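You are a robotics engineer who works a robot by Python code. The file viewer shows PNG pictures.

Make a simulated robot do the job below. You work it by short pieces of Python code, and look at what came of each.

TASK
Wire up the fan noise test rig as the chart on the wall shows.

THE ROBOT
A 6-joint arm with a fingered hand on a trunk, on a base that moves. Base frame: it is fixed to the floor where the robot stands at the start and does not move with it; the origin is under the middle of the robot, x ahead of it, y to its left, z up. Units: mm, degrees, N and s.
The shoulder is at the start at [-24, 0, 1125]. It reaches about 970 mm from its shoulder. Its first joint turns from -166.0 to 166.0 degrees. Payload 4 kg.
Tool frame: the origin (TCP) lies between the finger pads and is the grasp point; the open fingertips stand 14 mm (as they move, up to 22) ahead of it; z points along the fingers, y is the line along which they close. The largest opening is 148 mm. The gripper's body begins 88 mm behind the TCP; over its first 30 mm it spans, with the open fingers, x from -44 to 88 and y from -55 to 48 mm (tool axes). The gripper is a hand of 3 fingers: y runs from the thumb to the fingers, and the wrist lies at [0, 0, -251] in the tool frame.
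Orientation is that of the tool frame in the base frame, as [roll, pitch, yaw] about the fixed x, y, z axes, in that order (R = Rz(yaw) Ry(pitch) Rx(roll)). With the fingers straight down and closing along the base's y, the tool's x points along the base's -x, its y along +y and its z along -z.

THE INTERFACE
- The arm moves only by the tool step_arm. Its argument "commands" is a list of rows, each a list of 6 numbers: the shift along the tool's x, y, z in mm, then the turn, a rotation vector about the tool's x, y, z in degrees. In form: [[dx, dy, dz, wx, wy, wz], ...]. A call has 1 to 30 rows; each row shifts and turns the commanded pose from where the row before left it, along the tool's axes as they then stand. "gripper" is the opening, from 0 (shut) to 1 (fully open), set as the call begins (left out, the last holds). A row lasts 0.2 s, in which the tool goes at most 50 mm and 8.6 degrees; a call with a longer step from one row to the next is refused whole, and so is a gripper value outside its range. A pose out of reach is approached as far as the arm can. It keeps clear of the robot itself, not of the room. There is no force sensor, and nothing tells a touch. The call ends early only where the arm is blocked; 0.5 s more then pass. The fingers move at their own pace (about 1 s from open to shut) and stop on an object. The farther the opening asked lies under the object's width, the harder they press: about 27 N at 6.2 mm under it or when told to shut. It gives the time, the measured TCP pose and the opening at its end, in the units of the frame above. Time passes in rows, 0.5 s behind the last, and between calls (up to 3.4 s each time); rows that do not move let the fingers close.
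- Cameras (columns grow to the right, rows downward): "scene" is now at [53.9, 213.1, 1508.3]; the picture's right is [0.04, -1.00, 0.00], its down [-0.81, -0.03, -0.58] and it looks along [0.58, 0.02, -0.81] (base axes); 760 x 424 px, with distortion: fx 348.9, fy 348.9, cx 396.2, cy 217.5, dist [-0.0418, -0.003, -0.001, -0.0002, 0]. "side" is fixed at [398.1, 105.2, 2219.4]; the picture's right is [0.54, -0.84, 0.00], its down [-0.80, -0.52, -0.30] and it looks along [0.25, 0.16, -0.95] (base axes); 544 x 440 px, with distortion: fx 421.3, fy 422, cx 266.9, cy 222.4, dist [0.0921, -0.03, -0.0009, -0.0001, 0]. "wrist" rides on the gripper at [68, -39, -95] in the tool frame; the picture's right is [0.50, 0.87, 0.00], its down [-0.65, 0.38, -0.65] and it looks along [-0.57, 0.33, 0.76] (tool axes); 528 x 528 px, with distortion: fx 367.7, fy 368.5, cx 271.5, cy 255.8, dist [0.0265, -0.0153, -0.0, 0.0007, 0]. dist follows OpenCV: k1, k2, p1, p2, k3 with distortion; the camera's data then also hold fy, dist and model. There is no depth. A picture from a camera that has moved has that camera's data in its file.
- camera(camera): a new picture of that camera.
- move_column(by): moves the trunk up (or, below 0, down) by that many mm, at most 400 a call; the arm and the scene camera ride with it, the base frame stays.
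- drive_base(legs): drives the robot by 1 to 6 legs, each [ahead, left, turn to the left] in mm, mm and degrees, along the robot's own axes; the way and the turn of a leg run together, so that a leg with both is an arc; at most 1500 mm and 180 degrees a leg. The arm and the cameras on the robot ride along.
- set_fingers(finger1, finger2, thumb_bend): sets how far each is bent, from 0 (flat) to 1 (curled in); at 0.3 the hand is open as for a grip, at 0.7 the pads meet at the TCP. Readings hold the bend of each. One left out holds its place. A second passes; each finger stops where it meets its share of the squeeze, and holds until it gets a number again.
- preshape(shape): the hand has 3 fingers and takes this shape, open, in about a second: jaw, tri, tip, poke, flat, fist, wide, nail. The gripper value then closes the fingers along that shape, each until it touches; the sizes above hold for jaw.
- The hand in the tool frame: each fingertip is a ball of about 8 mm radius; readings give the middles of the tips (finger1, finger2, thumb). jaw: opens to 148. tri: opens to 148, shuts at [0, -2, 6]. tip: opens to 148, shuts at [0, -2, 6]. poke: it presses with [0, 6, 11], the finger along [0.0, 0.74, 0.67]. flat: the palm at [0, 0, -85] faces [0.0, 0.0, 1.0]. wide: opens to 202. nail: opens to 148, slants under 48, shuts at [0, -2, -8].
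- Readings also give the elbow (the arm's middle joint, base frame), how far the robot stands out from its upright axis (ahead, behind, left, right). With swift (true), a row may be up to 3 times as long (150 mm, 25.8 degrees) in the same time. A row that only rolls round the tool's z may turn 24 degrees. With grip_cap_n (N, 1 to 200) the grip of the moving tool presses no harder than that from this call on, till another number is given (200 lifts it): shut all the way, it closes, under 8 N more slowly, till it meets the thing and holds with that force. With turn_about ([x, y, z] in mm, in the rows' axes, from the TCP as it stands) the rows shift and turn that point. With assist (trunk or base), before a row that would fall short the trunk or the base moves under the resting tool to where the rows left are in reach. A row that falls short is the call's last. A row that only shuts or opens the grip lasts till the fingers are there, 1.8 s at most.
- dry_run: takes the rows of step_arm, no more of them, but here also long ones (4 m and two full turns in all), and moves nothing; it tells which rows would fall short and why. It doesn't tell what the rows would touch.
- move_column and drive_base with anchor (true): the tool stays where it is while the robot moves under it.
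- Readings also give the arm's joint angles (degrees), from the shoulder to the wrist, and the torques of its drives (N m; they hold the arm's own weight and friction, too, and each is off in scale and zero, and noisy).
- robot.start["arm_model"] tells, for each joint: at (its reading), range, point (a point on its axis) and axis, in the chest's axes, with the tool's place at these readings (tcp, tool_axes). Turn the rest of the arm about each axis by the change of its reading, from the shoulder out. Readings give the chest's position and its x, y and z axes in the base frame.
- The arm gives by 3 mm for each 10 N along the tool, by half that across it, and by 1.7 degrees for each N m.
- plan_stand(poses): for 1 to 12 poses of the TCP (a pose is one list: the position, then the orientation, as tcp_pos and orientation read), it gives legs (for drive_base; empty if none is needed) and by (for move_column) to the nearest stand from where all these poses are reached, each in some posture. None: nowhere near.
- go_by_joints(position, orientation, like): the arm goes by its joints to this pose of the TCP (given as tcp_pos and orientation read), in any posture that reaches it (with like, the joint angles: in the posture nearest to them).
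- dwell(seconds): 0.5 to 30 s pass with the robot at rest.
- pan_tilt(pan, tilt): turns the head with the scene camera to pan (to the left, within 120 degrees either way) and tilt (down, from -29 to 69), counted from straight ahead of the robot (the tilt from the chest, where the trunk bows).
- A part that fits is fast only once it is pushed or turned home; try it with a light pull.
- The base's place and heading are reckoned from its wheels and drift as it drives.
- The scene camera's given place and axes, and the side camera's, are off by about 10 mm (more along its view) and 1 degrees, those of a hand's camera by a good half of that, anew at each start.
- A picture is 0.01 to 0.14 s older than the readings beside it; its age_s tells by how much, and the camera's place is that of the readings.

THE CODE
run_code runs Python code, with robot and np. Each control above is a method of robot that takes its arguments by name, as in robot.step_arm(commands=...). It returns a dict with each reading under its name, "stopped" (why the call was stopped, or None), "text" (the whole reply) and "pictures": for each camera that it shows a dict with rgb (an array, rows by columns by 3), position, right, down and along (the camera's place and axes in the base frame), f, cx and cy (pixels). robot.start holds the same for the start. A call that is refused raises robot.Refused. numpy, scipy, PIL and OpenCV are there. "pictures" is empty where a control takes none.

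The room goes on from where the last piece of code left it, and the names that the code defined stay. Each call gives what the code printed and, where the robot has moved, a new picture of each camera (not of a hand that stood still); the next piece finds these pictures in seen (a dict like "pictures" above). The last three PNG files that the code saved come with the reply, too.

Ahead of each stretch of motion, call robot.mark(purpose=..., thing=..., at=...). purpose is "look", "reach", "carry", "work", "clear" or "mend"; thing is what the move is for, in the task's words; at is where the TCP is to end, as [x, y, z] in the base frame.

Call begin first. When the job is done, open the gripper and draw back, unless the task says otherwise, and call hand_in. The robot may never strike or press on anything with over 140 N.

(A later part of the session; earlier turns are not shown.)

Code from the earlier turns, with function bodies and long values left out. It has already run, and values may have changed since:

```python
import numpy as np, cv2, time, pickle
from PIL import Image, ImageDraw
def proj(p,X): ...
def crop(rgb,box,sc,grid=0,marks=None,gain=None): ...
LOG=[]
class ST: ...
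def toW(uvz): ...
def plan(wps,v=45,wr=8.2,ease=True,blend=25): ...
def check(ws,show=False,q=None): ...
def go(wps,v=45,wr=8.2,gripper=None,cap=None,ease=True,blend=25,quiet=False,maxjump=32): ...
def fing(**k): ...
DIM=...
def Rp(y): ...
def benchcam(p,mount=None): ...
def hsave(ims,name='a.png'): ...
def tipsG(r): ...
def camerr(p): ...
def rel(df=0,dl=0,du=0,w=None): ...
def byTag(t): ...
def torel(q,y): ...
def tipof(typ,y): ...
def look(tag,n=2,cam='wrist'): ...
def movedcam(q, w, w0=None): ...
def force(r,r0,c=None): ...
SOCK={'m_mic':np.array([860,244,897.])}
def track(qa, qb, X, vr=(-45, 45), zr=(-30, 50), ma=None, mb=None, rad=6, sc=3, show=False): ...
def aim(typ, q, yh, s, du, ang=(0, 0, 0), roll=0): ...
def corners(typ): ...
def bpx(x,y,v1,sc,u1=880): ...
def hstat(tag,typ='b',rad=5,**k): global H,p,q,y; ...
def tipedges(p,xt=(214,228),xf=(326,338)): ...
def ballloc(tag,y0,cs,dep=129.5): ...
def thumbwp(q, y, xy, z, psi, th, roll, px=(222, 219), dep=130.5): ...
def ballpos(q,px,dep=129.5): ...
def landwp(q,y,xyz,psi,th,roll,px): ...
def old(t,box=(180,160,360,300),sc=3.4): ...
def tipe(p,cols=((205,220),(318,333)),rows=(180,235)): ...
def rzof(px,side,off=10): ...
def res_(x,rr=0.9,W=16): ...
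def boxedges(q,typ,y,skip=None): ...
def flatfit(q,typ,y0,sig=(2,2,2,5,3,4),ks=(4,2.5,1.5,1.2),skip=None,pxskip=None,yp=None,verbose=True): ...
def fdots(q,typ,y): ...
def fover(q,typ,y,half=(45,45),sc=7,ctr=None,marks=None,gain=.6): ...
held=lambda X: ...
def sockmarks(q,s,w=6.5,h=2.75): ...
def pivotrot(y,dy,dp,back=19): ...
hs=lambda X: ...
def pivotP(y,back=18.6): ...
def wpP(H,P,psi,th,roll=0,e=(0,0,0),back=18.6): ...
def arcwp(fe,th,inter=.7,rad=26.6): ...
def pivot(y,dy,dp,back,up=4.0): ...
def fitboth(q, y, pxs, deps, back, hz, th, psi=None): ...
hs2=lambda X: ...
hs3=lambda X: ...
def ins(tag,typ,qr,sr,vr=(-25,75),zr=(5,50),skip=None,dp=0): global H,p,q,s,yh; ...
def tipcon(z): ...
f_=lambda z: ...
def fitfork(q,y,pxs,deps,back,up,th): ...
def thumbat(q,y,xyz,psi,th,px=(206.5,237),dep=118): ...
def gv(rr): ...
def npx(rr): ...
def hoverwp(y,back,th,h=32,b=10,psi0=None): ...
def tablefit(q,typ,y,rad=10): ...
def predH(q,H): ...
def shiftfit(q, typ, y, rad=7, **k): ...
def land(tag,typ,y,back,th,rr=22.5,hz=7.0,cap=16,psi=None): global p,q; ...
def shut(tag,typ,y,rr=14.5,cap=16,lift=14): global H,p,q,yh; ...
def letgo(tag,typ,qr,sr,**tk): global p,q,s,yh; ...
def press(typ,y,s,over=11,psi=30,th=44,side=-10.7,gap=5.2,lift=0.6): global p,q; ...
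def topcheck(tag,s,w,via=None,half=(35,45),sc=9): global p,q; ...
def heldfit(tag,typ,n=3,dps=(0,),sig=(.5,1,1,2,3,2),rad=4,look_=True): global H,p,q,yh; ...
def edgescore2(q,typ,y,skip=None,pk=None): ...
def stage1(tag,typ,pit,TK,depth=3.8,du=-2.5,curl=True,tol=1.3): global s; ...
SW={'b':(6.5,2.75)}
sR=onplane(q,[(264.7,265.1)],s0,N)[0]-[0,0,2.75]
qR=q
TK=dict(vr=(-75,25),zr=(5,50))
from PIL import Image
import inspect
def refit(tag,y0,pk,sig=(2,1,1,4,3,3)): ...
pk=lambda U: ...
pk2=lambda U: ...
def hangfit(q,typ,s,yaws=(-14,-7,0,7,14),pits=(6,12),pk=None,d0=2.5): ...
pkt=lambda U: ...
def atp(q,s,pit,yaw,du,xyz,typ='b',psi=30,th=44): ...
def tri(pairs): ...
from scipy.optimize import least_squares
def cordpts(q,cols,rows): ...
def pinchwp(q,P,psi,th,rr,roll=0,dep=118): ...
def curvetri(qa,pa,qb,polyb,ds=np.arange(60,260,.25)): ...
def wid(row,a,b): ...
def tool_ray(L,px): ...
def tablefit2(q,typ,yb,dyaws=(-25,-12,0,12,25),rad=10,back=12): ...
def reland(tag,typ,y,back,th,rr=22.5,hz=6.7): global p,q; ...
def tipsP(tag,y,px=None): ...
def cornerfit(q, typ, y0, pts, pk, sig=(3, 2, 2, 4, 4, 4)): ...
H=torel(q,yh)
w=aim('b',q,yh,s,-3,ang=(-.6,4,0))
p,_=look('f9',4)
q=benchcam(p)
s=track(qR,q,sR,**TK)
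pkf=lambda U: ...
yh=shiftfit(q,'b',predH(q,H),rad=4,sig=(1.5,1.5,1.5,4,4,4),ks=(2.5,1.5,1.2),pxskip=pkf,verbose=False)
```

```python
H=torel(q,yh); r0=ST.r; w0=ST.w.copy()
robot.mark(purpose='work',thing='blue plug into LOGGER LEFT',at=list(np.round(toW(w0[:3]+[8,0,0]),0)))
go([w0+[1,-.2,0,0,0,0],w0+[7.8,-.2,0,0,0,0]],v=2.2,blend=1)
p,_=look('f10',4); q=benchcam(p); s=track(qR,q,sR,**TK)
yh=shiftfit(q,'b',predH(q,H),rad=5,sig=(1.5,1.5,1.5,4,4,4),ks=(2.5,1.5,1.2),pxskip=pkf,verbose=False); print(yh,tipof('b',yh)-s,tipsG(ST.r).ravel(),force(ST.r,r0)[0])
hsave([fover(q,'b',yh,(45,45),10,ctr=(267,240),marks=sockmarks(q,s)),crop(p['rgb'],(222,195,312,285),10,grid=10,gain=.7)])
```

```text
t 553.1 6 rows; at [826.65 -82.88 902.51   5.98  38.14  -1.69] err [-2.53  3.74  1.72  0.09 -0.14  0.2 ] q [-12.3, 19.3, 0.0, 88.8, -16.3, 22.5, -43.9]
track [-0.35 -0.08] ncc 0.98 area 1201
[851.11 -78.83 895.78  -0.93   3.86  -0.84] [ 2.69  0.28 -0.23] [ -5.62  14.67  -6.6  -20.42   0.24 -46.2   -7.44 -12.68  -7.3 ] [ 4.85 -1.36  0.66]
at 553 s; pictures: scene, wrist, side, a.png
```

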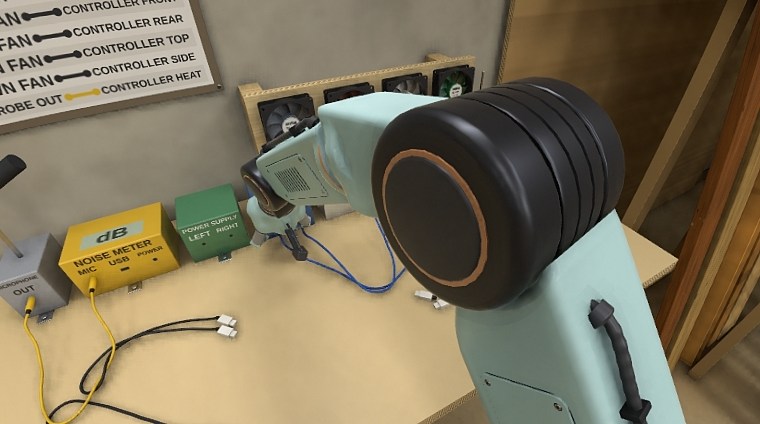

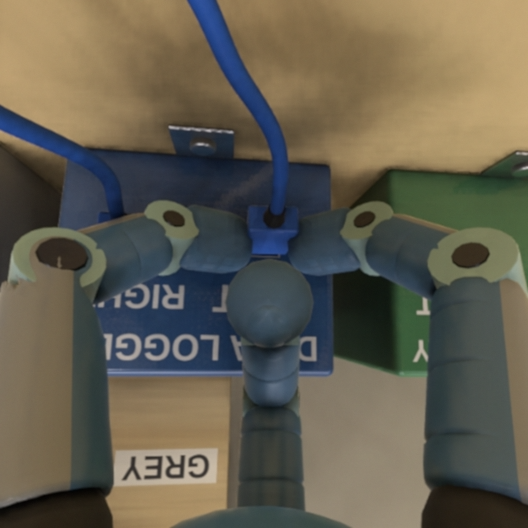

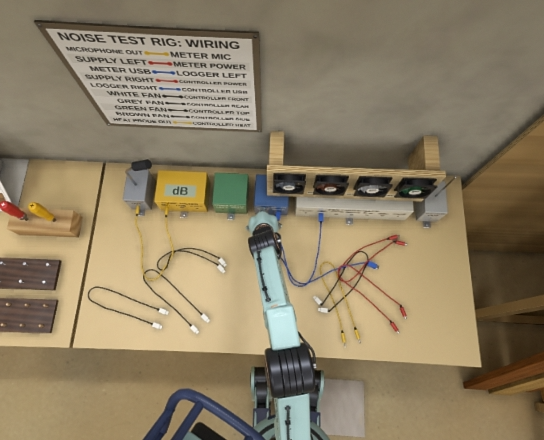

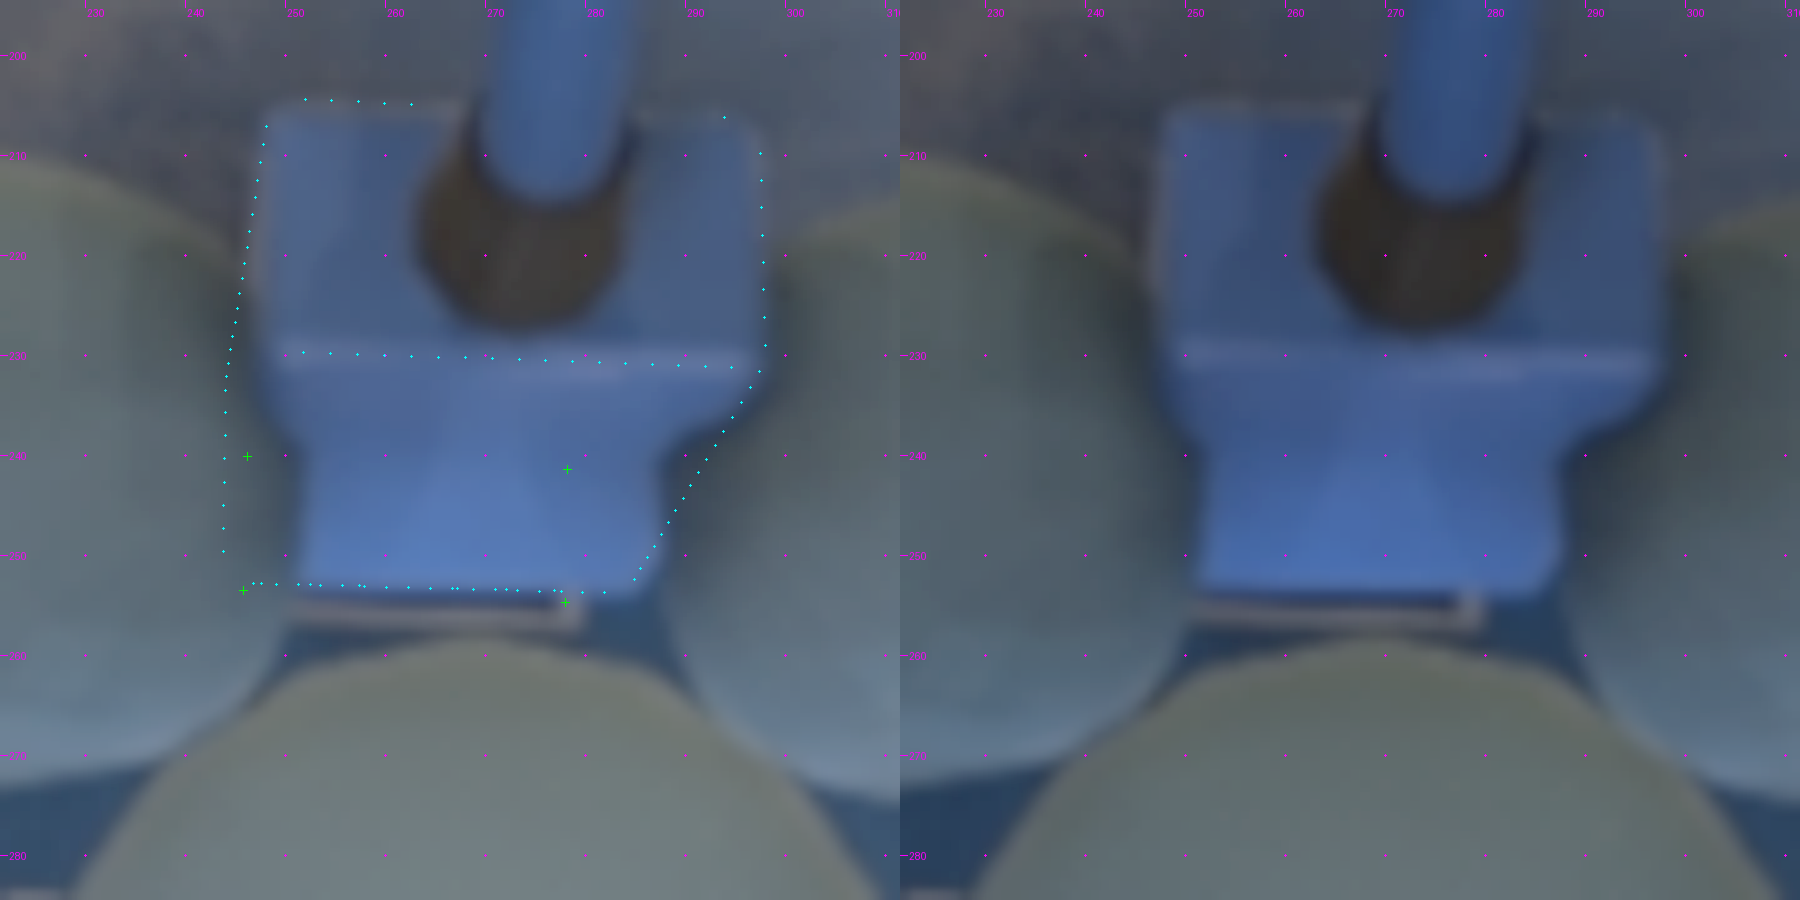

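```python
def letgo(tag,typ,qr,sr,**tk):
    global p,q,yh,s
    robot.mark(purpose='clear',thing='plug',at=list(np.round(toW(ST.w[:3]-[20,0,0]),0)))
    fing(finger1=0.52,thumb_bend=0.48)
    p,_=look(tag,3); q=benchcam(p); s=track(qr,q,sr,**tk); yh=hangfit(q,typ,s)
    return fover(q,typ,yh,(55,50),8,marks=sockmarks(q,s,*SW[typ]))
hsave([letgo('f11','b',qR,sR,**TK)])
```

```text
bend [0.53, 1.0, 0.4] tips [-20.04  36.28   1.2  -20.42   0.24 -46.2  -22.32 -39.65  -3.6 ] gap 60.1 
track [-1.14  0.26] ncc 0.97 area 1163
hanging [ 6.39 16.52 -5.54] tip-socket [7.82 0.88 0.03] score 23.77614747760262
at 555 s; pictures: scene, wrist, side, a.png
```

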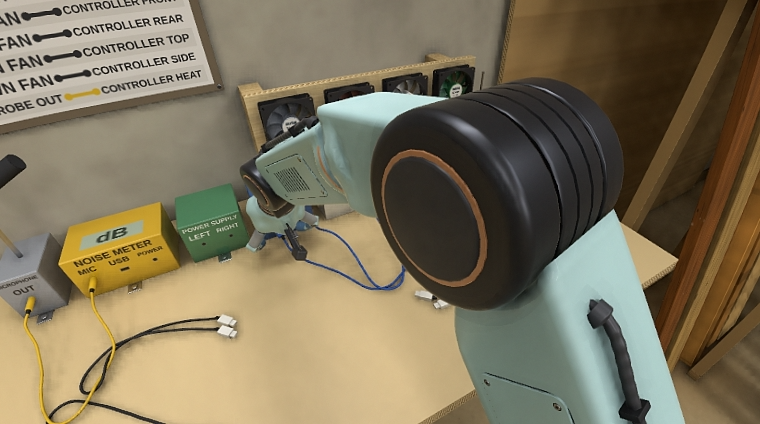

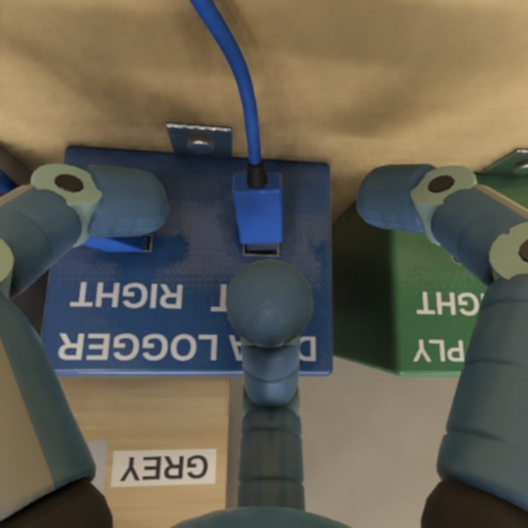

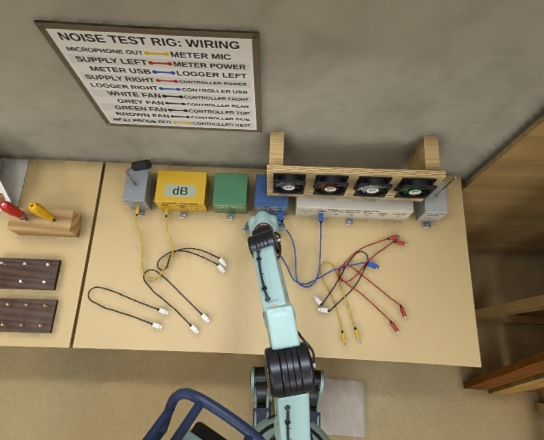

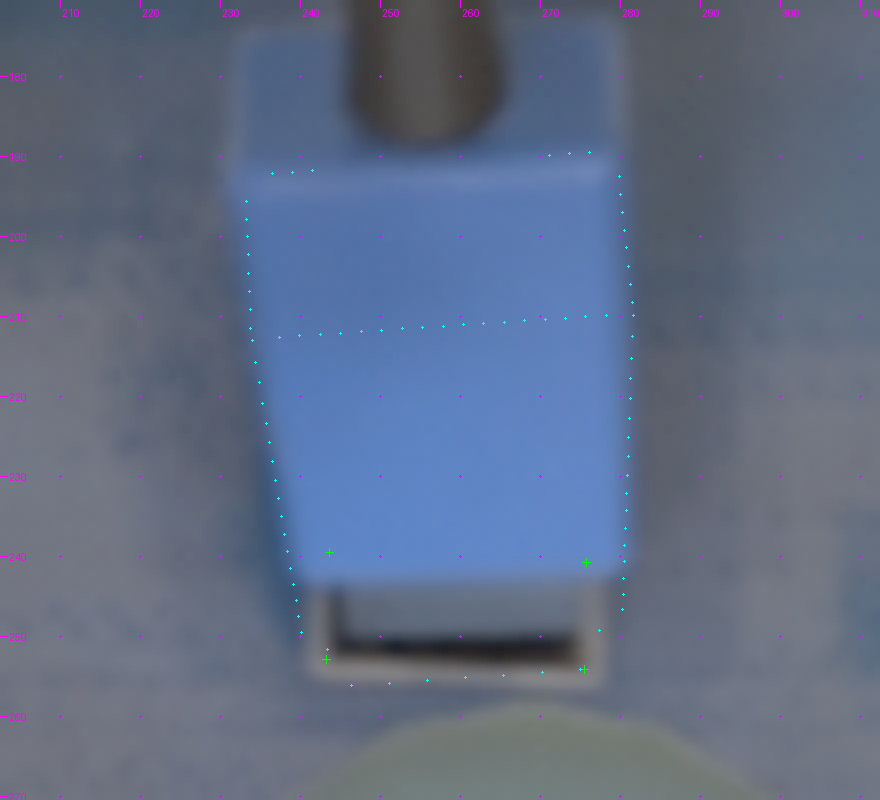

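```python
yh=hangfit(q,'b',s,yaws=(2,7),pits=(20,25),d0=1); print(yh)
ims=[]
for t in ['e9','e10','f1','f8','f10','f11']:
    qq=benchcam(byTag(t)['pics']['wrist']); c=np.round(proj(qq,np.array([SOCK['l_r']],float)-[12,0,0])[0]).astype(int)
    im=fover(qq,'b',np.r_[SOCK['l_r'],-.6,0,0],(45,35),7,ctr=c); ims.append(im)
hsave(ims[:3],'a.png'); hsave(ims[3:],'b.png'); hsave([fover(q,'b',yh,(55,55),7)],'c.png'); print(SOCK['l_r'])
```

```text
hanging [ 7.67 21.78 -2.39] tip-socket [ 0.26  0.6  -0.71] score 27.94578721754816
[849.29 -80.41 893.23   7.67  21.78  -2.39]
[ 855.8 -128.8  896.5]
at 555 s; pictures: a.png, b.png, c.png
```

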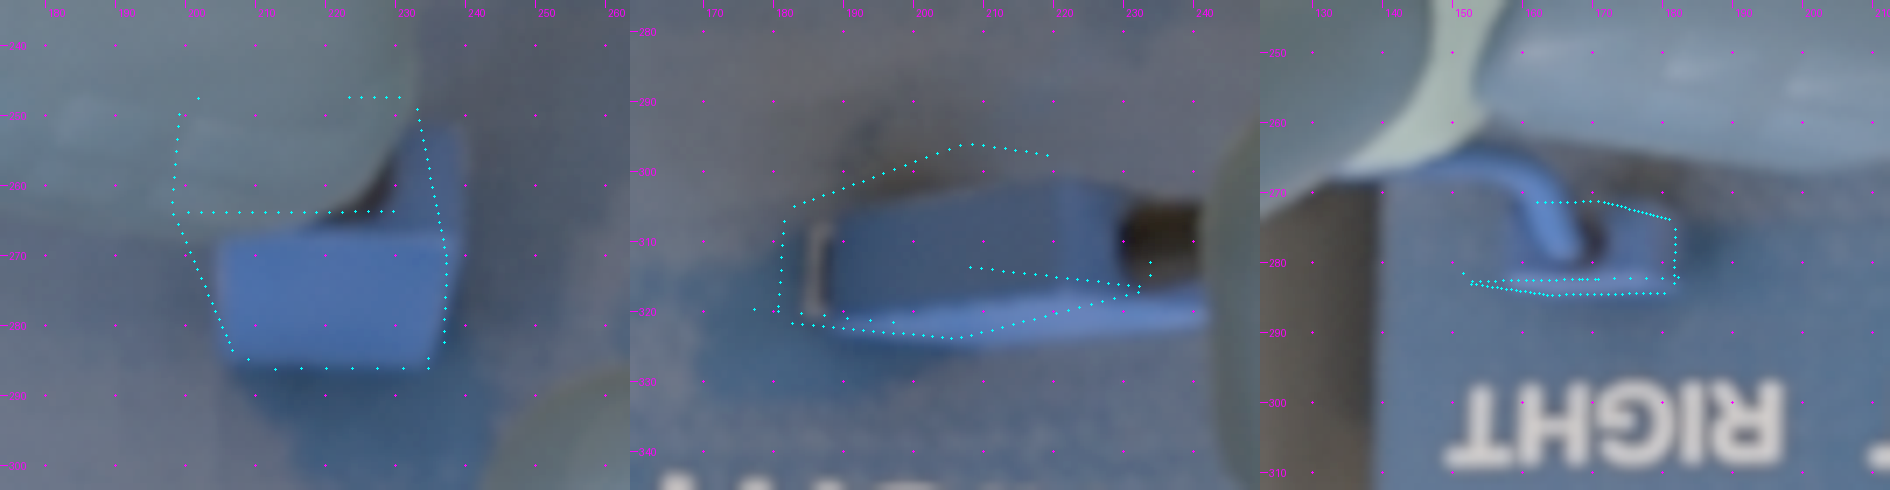

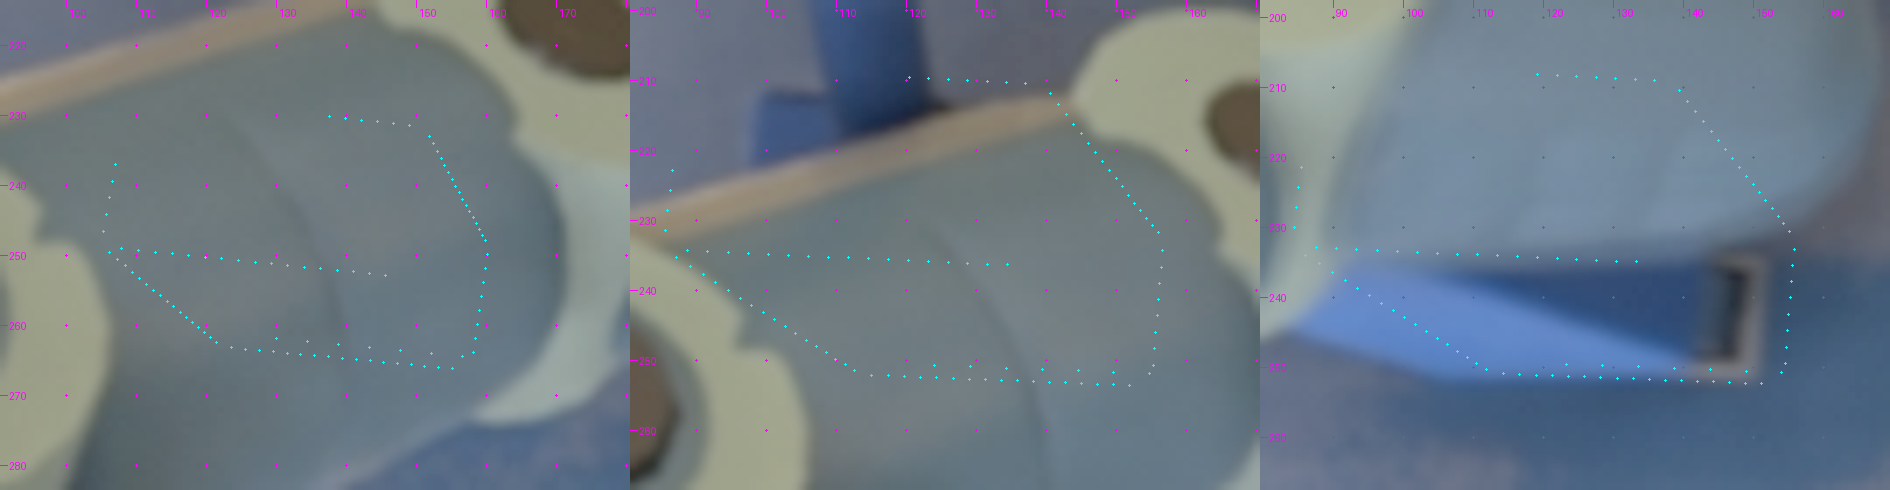

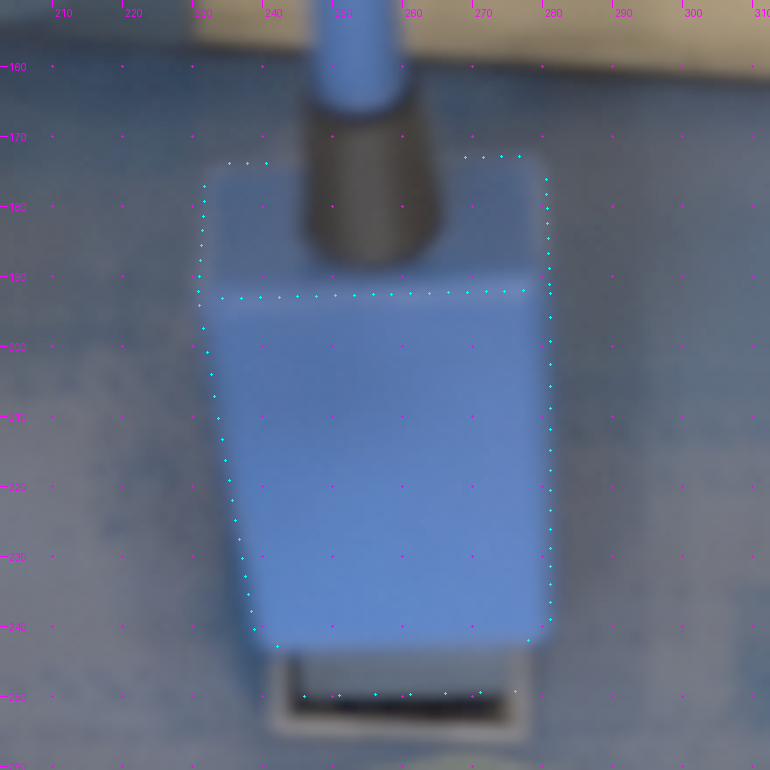

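```python
ims=[];names=[]
for L in LOG[-50:]:
    if 'wrist' not in L['pics']: continue
    qq=benchcam(L['pics']['wrist']); X=np.array([SOCK['l_r']],float)-[12,0,0]
    if (X[0]-qq['position'])@qq['along']<50: continue
    c=np.round(proj(qq,X)[0]).astype(int)
    if not(40<c[0]<490 and 35<c[1]<490): continue
    im=fover(qq,'b',np.r_[SOCK['l_r'],-.6,0,0],(45,35),4,ctr=c); ImageDraw.Draw(im).text((5,260),L['tag'],fill='yellow'); ims.append(im)
W=Image.new('RGB',(360*5,280*((len(ims)+4)//5)))
for i,im in enumerate(ims): W.paste(im,(360*(i%5),280*(i//5)))
print(W.size); W.crop((0,0,1800,1120)).save('a.png'); W.crop((0,1120,1800,W.size[1])).save('b.png')
```

```text
(1800, 2520)
at 555 s; pictures: a.png, b.png
```

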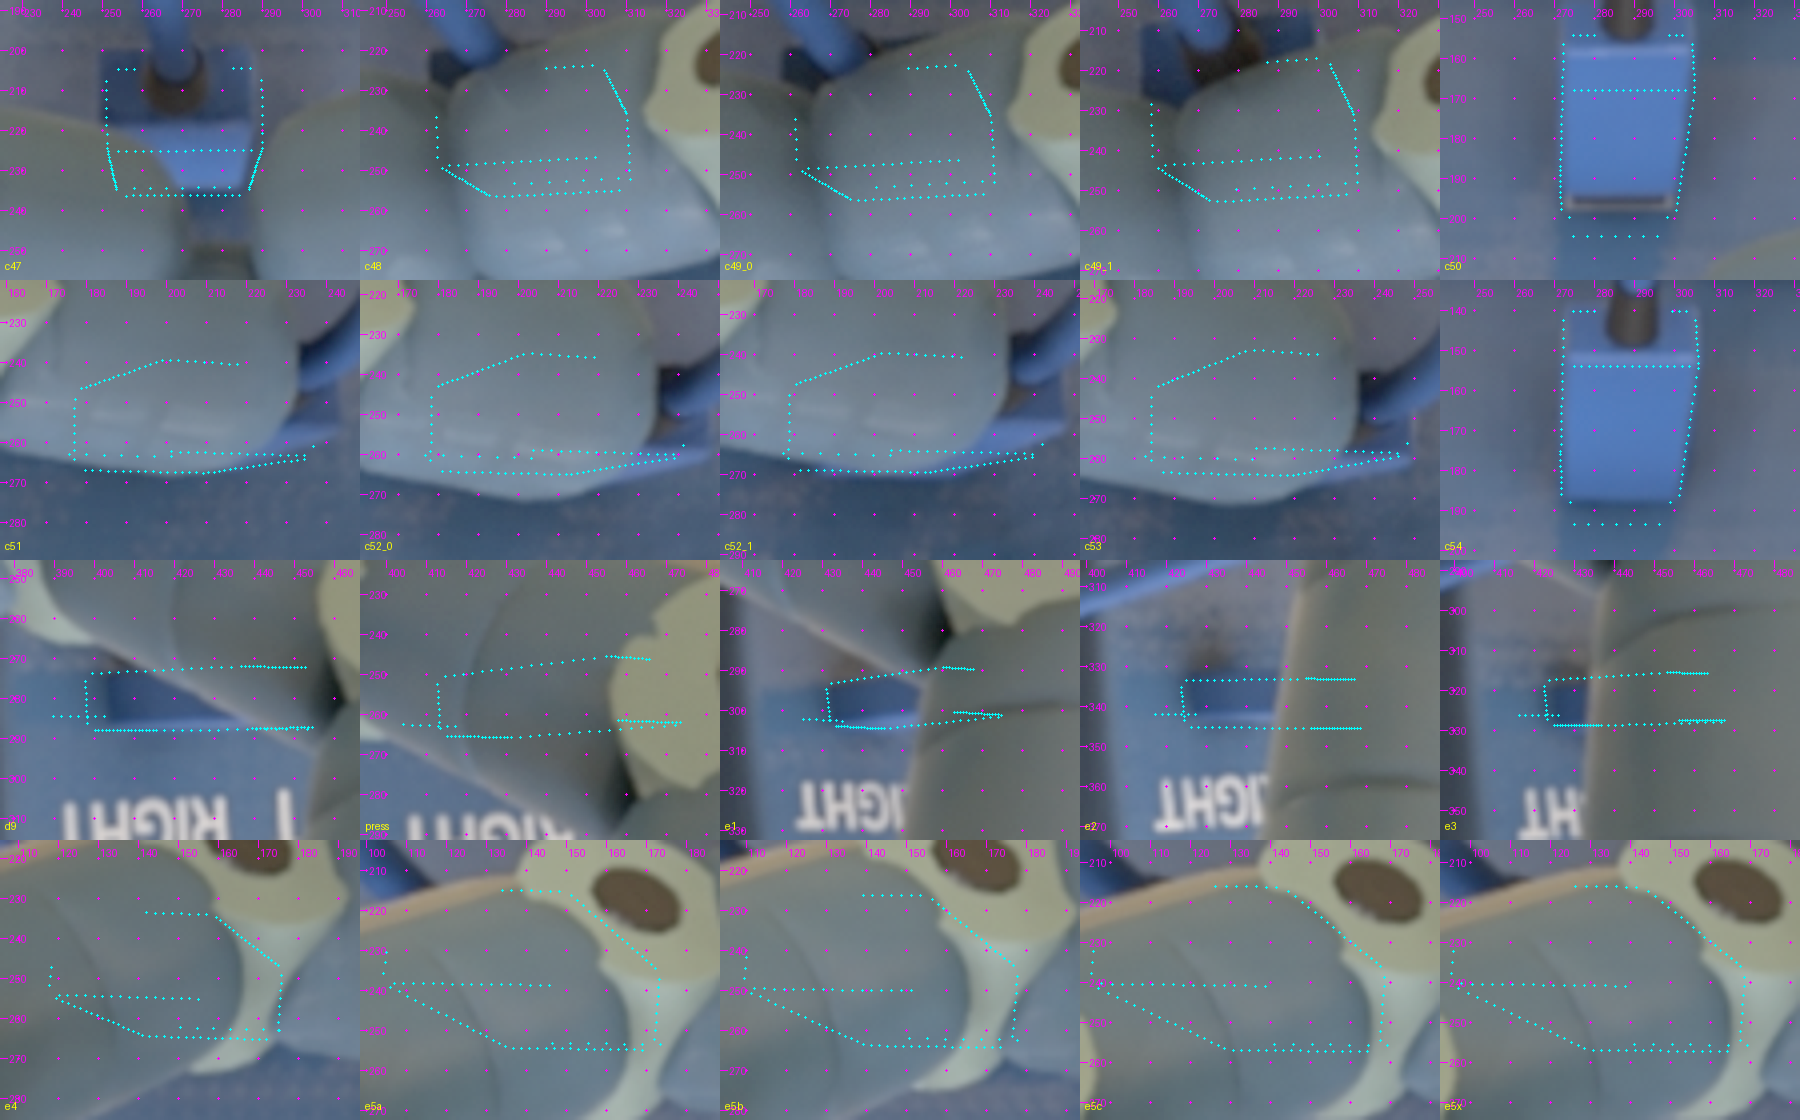

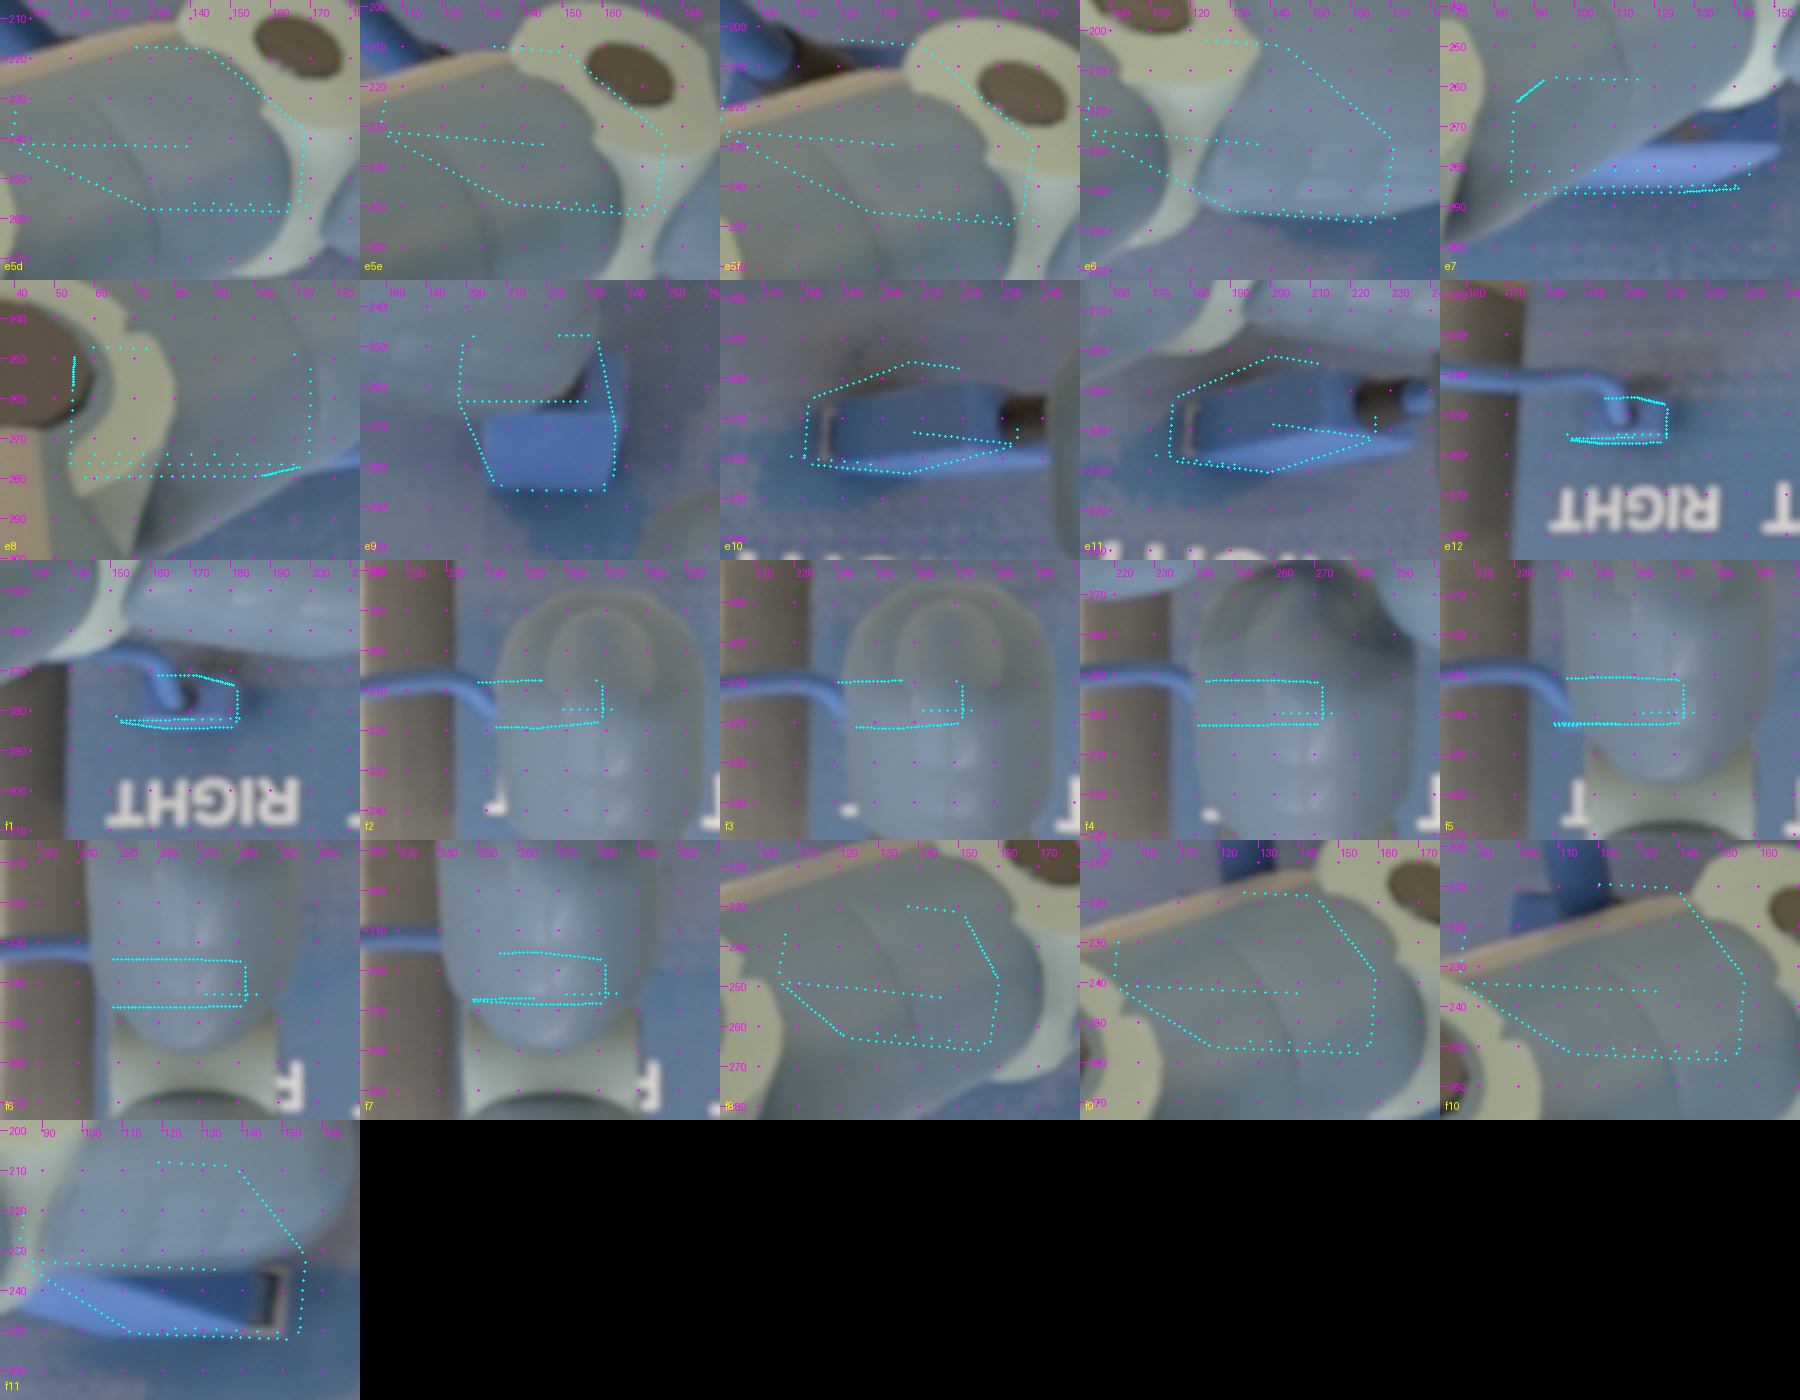

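```python
yS,sS,qS=yh.copy(),s.copy(),q; L=28.1
g=thumbat(q,yh,(-L-15,-13.5,-1),30,44); print(g)
robot.mark(purpose='reach',thing='blue plug, to press it home',at=list(np.round(toW(g[:3]),0)))
w0=ST.w.copy()
go([w0+[-2,7,1,0,0,0],w0+[-21,7,3,0,0,0]],v=[6,11],blend=3)
go([g+[-3,-3,12,-8,-1,0],g],v=[10,7],wr=4.5,gripper=gv(22.5),maxjump=36,blend=4)
p,_=look('f12',3); q=benchcam(p); s=track(qS,q,sS,**TK)
y2=hangfit(q,'b',s,yaws=(0,8,16),pits=(18,26),pk=pkt,d0=0)
print('thumb in plug frame',(ballpos(q,(206.5,237),118)-y2[:3])@Rp(y2))
hsave([fover(q,'b',y2,(60,50),8,ctr=(235,255),marks=sockmarks(q,s))])
```

```text
[801.86 -85.13 879.69  30.    44.     0.  ]
t 556.3 5 rows; at [805.65 -75.88 905.51   5.98  38.14  -1.69] err [-0.61  4.91  1.1   0.29 -0.06  0.14] q [-13.6, 16.4, 0.0, 93.2, -19.8, 21.1, -39.7]
t 558.2 8 rows; at [801.86 -85.13 879.69  30.    44.     0.  ] err [1.29 2.4  2.4  0.17 0.1  0.26] q [-3.6, 17.8, 0.0, 98.0, 59.8, 21.7, -139.2]
track [ 2.04 -0.23] ncc 0.96 area 981
hanging [10.02 24.81 -4.3 ] tip-socket [0.59 1.06 0.51] score 24.835134626766074
thumb in plug frame [-43.55 -15.03   1.31]
at 558 s; pictures: scene, wrist, side, a.png
```

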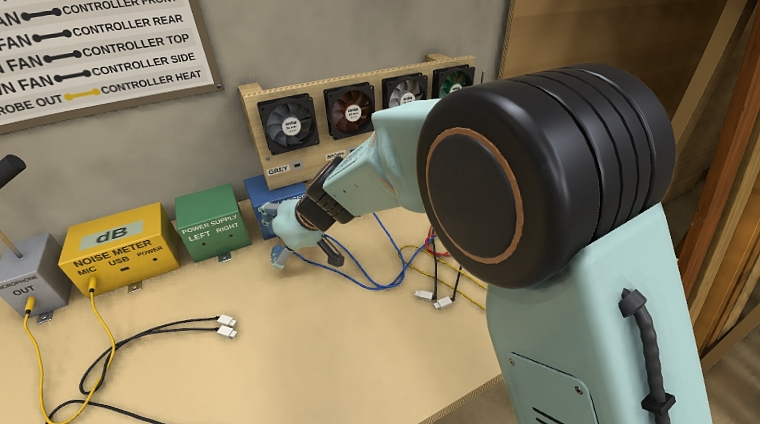

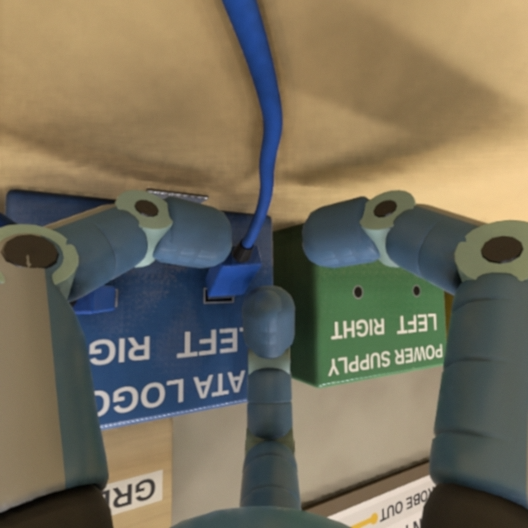

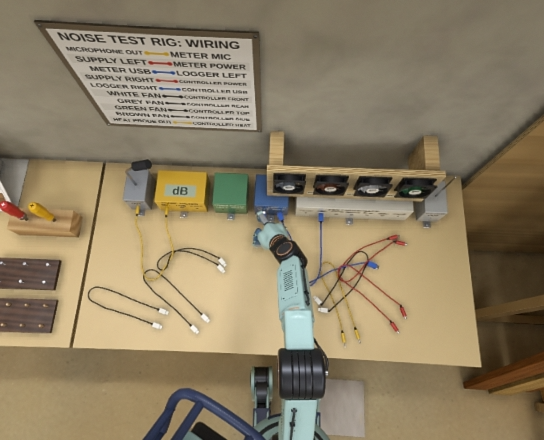

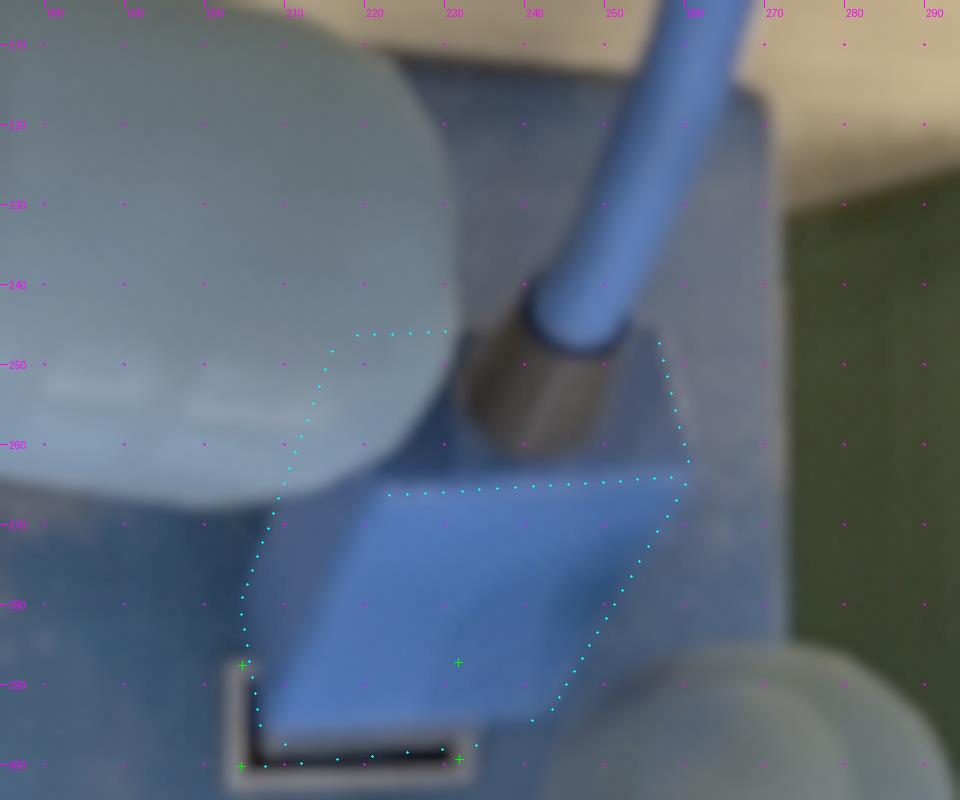

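```python
def press2(typ,y,s,over=11,psi=30,th=44,side=-10.7,zo=-1.5,lift=-2.2,tag='press'):
    global p,q
    D=DIM[typ]; L=D['L']; R=9.3; r0=ST.r; c0=camerr(p); d0=(tipof(typ,y)-s)[0]
    P=lambda pit,yaw,du,ex:atp(q,s,pit,yaw,du,(-L-R+ex,side,zo),typ,psi,th)
    ws=[thumbat(q,y,(-L-R-1.5,side,zo),psi,th),thumbat(q,y,(-L-R+2,side+.2,zo),psi,th),P(y[4]*.5,y[3]*.5-.3,3,2.5),P(y[4]*.12,y[3]*.12-.6,3,4.5)+[0,0,lift*.4,0,0,0],P(0,-.6,D['Lp'],over)+[0,0,lift,0,0,0]]
    for i in range(2,5): ws[i][0]=max(ws[i][0],ws[i-1][0]+.2)
    print(np.array(ws)[:,:3].ravel())
    robot.mark(purpose='work',thing='plug into its socket',at=list(np.round(toW(ws[-1][:3]),0)))
    go(ws,v=[4,2.5,3.5,3.5,3],blend=2)
    p,_=look(tag,2); q=benchcam(p); print('F',force(ST.r,r0)[0],'give',camerr(p)-c0,'thumb',ballpos(q,(208,239),118)-s,tipsG(ST.r).ravel())
    return fover(q,typ,np.r_[s,-.6,0,0],(70,45),7,ctr=(230,245))
hsave([press2('b',y2,s,tag='f13')])
```

```text
[806.59 -80.13 878.8  809.69 -79.38 880.26 809.89 -77.06 888.55 810.09 -74.33 894.22 819.16 -73.65 894.86]
t 560.9 12 rows; at [819.16 -73.65 894.86  30.    44.     0.  ] err [-1.79  3.31  0.62  0.03  0.15  0.32] q [-5.0, 18.9, 0.0, 93.6, 51.8, 22.5, -129.8]
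F [ 4.76 -0.47 -0.05] give [-4.32  1.51 -1.37] thumb [-30.83  -8.91  -4.23] [-11.19  18.82  -8.1   22.24   0.32  -8.7  -10.62 -19.39  -8.  ]
at 561 s; pictures: scene, wrist, side, a.png
```

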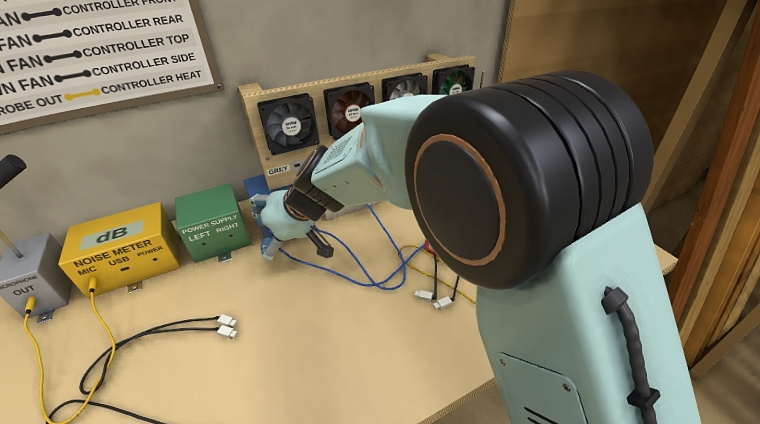

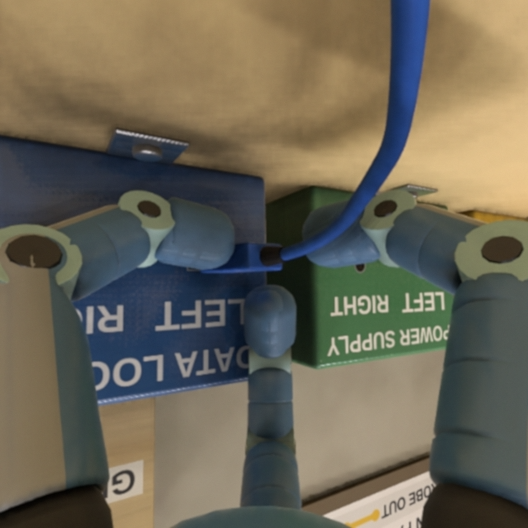

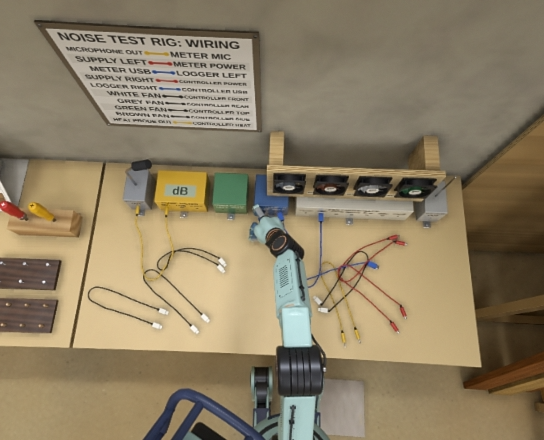

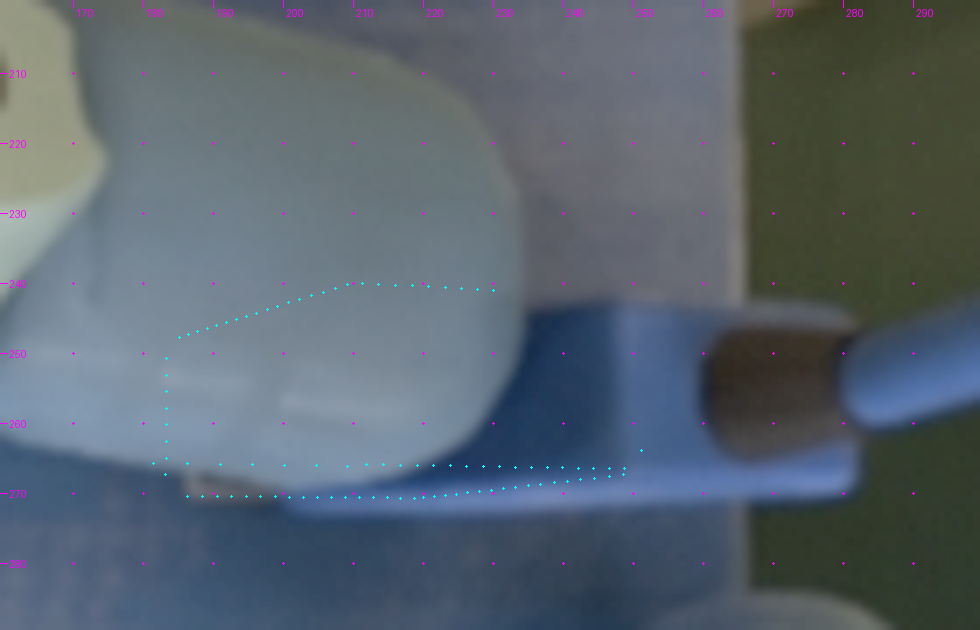

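```python
s=track(qS,q,sS,**TK)
y0=np.r_[0,0,0,-20,0,0.]; y0[:3]=s+(2-7.9)*Rp(y0)[:,0]
pkt2=lambda U:(np.hypot(U[:,0]-202,U[:,1]-237)<34)|((U[:,0]<200)&(U[:,1]<269))|((U[:,0]>259)&(U[:,1]>245)&(U[:,1]<265))
y2=cornerfit(q,'b',y0,dict(rbl=(248,242.7),rtl=(249,268),rtr=(282,270),rbr=(281.5,244),ftl=(200,272)),pkt2)
print(tipof('b',y2)-s,'thumb in plug frame',(ballpos(q,(208,239),118)-y2[:3])@Rp(y2))
hsave([fover(q,'b',y2,(70,40),9,ctr=(230,255),marks=sockmarks(q,s))])
```

```text
track [2.52 0.91] ncc 0.96 area 661
corners [848.95 -74.68 897.79 -14.11   0.19  -0.68] res 1.2 edges [847.45 -76.29 897.93 -13.    -0.25  -1.4 ]
[-1.15 -0.55  0.11] thumb in plug frame [-19.   -15.14  -5.97]
at 561 s; pictures: a.png
```

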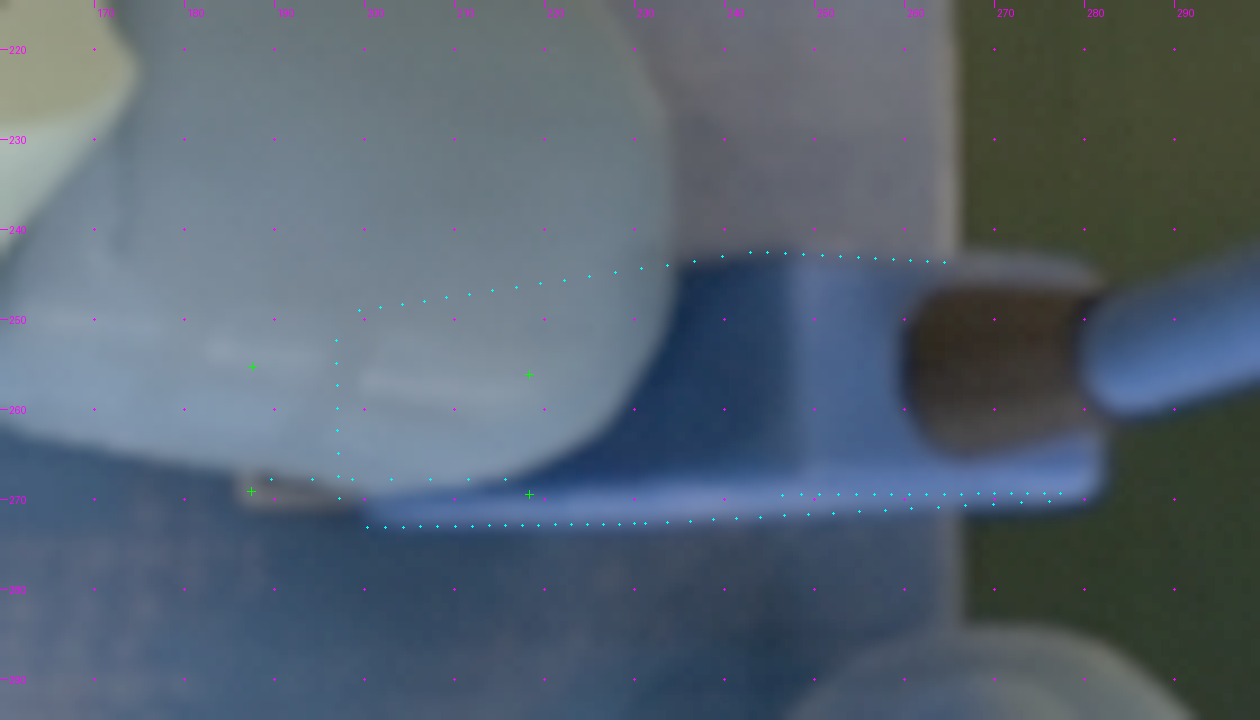

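```python
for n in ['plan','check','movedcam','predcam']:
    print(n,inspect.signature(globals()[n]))
T0=ballpos(q,(208,239),118)
def thumbwp(T,psi,th,px=(208,239),dep=118):
    w=np.r_[T,psi,th,0]
    for _ in range(2): w[:3]+=T-ballpos(movedcam(q,w),px,dep)
    return w
ws=[thumbwp(T0+np.array([-2.5,-.5,3.5])*f,30-35*f,44+13*f**2) for f in (.25,.5,.75,1)]; print(np.array(ws))
P=plan(ws,v=4,wr=2.6); print(type(P),len(P)); print(check(P))
```

```text
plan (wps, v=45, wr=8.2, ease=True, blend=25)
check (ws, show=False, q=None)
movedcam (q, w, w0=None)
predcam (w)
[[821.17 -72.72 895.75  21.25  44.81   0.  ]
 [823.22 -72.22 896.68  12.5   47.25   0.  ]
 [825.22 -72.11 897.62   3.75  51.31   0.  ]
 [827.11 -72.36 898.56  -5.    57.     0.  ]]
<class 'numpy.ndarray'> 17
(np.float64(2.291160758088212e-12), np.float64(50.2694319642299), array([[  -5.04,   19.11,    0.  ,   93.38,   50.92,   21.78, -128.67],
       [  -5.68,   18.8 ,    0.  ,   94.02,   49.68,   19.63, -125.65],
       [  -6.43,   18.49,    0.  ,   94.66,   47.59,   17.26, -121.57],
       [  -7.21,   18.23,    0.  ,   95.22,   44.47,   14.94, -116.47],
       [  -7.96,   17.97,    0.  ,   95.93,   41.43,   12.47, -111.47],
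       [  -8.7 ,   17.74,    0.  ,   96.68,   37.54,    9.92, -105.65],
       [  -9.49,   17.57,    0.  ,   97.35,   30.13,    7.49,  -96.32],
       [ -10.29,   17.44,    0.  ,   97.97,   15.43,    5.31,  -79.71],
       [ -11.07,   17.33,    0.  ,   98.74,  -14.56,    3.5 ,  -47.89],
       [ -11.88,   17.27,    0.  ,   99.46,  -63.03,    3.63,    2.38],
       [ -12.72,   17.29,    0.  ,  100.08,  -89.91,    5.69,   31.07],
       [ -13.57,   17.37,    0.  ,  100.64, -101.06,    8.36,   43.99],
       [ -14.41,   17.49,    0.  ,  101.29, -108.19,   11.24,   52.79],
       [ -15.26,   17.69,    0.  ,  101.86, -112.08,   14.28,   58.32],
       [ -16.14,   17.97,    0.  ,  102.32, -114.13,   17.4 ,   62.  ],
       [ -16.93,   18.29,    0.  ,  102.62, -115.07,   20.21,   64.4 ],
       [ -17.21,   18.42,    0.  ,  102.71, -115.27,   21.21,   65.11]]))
at 561 s; pictures: none, as the robot has not moved
```

```python
steps=[(23,44,.3),(15,44,.55),(8,45.5,.75),(1,48,.9),(-7,52.5,1)]
ws=[thumbwp(T0+np.array([-4,0,3])*f,ps,th) for ps,th,f in steps]
P=plan(ws,v=4,wr=1.9); c=check(P); print(c[1],np.round(c[2][:,4:]).tolist())
robot.mark(purpose='mend',thing='blue plug, askew in the mouth',at=list(np.round(toW(ws[-1][:3]),0)))
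if c[1]<30:
    go(ws,v=4,wr=1.9,blend=2)
    p,_=look('f14',3); q=benchcam(p)
```

```text
14.84084192965398 [[51.0, 22.0, -129.0], [49.0, 20.0, -126.0], [47.0, 19.0, -122.0], [44.0, 17.0, -117.0], [40.0, 15.0, -112.0], [36.0, 14.0, -106.0], [30.0, 13.0, -99.0], [23.0, 12.0, -90.0], [15.0, 11.0, -81.0], [6.0, 10.0, -70.0], [-5.0, 9.0, -58.0], [-18.0, 9.0, -43.0], [-31.0, 9.0, -29.0], [-44.0, 9.0, -14.0], [-56.0, 10.0, -1.0], [-65.0, 11.0, 10.0], [-73.0, 12.0, 19.0], [-80.0, 14.0, 28.0], [-86.0, 16.0, 34.0], [-90.0, 18.0, 39.0], [-92.0, 20.0, 43.0], [-93.0, 20.0, 45.0]]
t 565.7 22 rows; at [826.56 -71.98 898.01  -7.    52.5    0.  ] err [-6.22  5.94  1.69  0.57  1.06  0.09] q [-18.4, 18.1, 0.0, 100.7, -98.0, 20.9, 49.6]
at 566 s; pictures: scene, wrist, side
```

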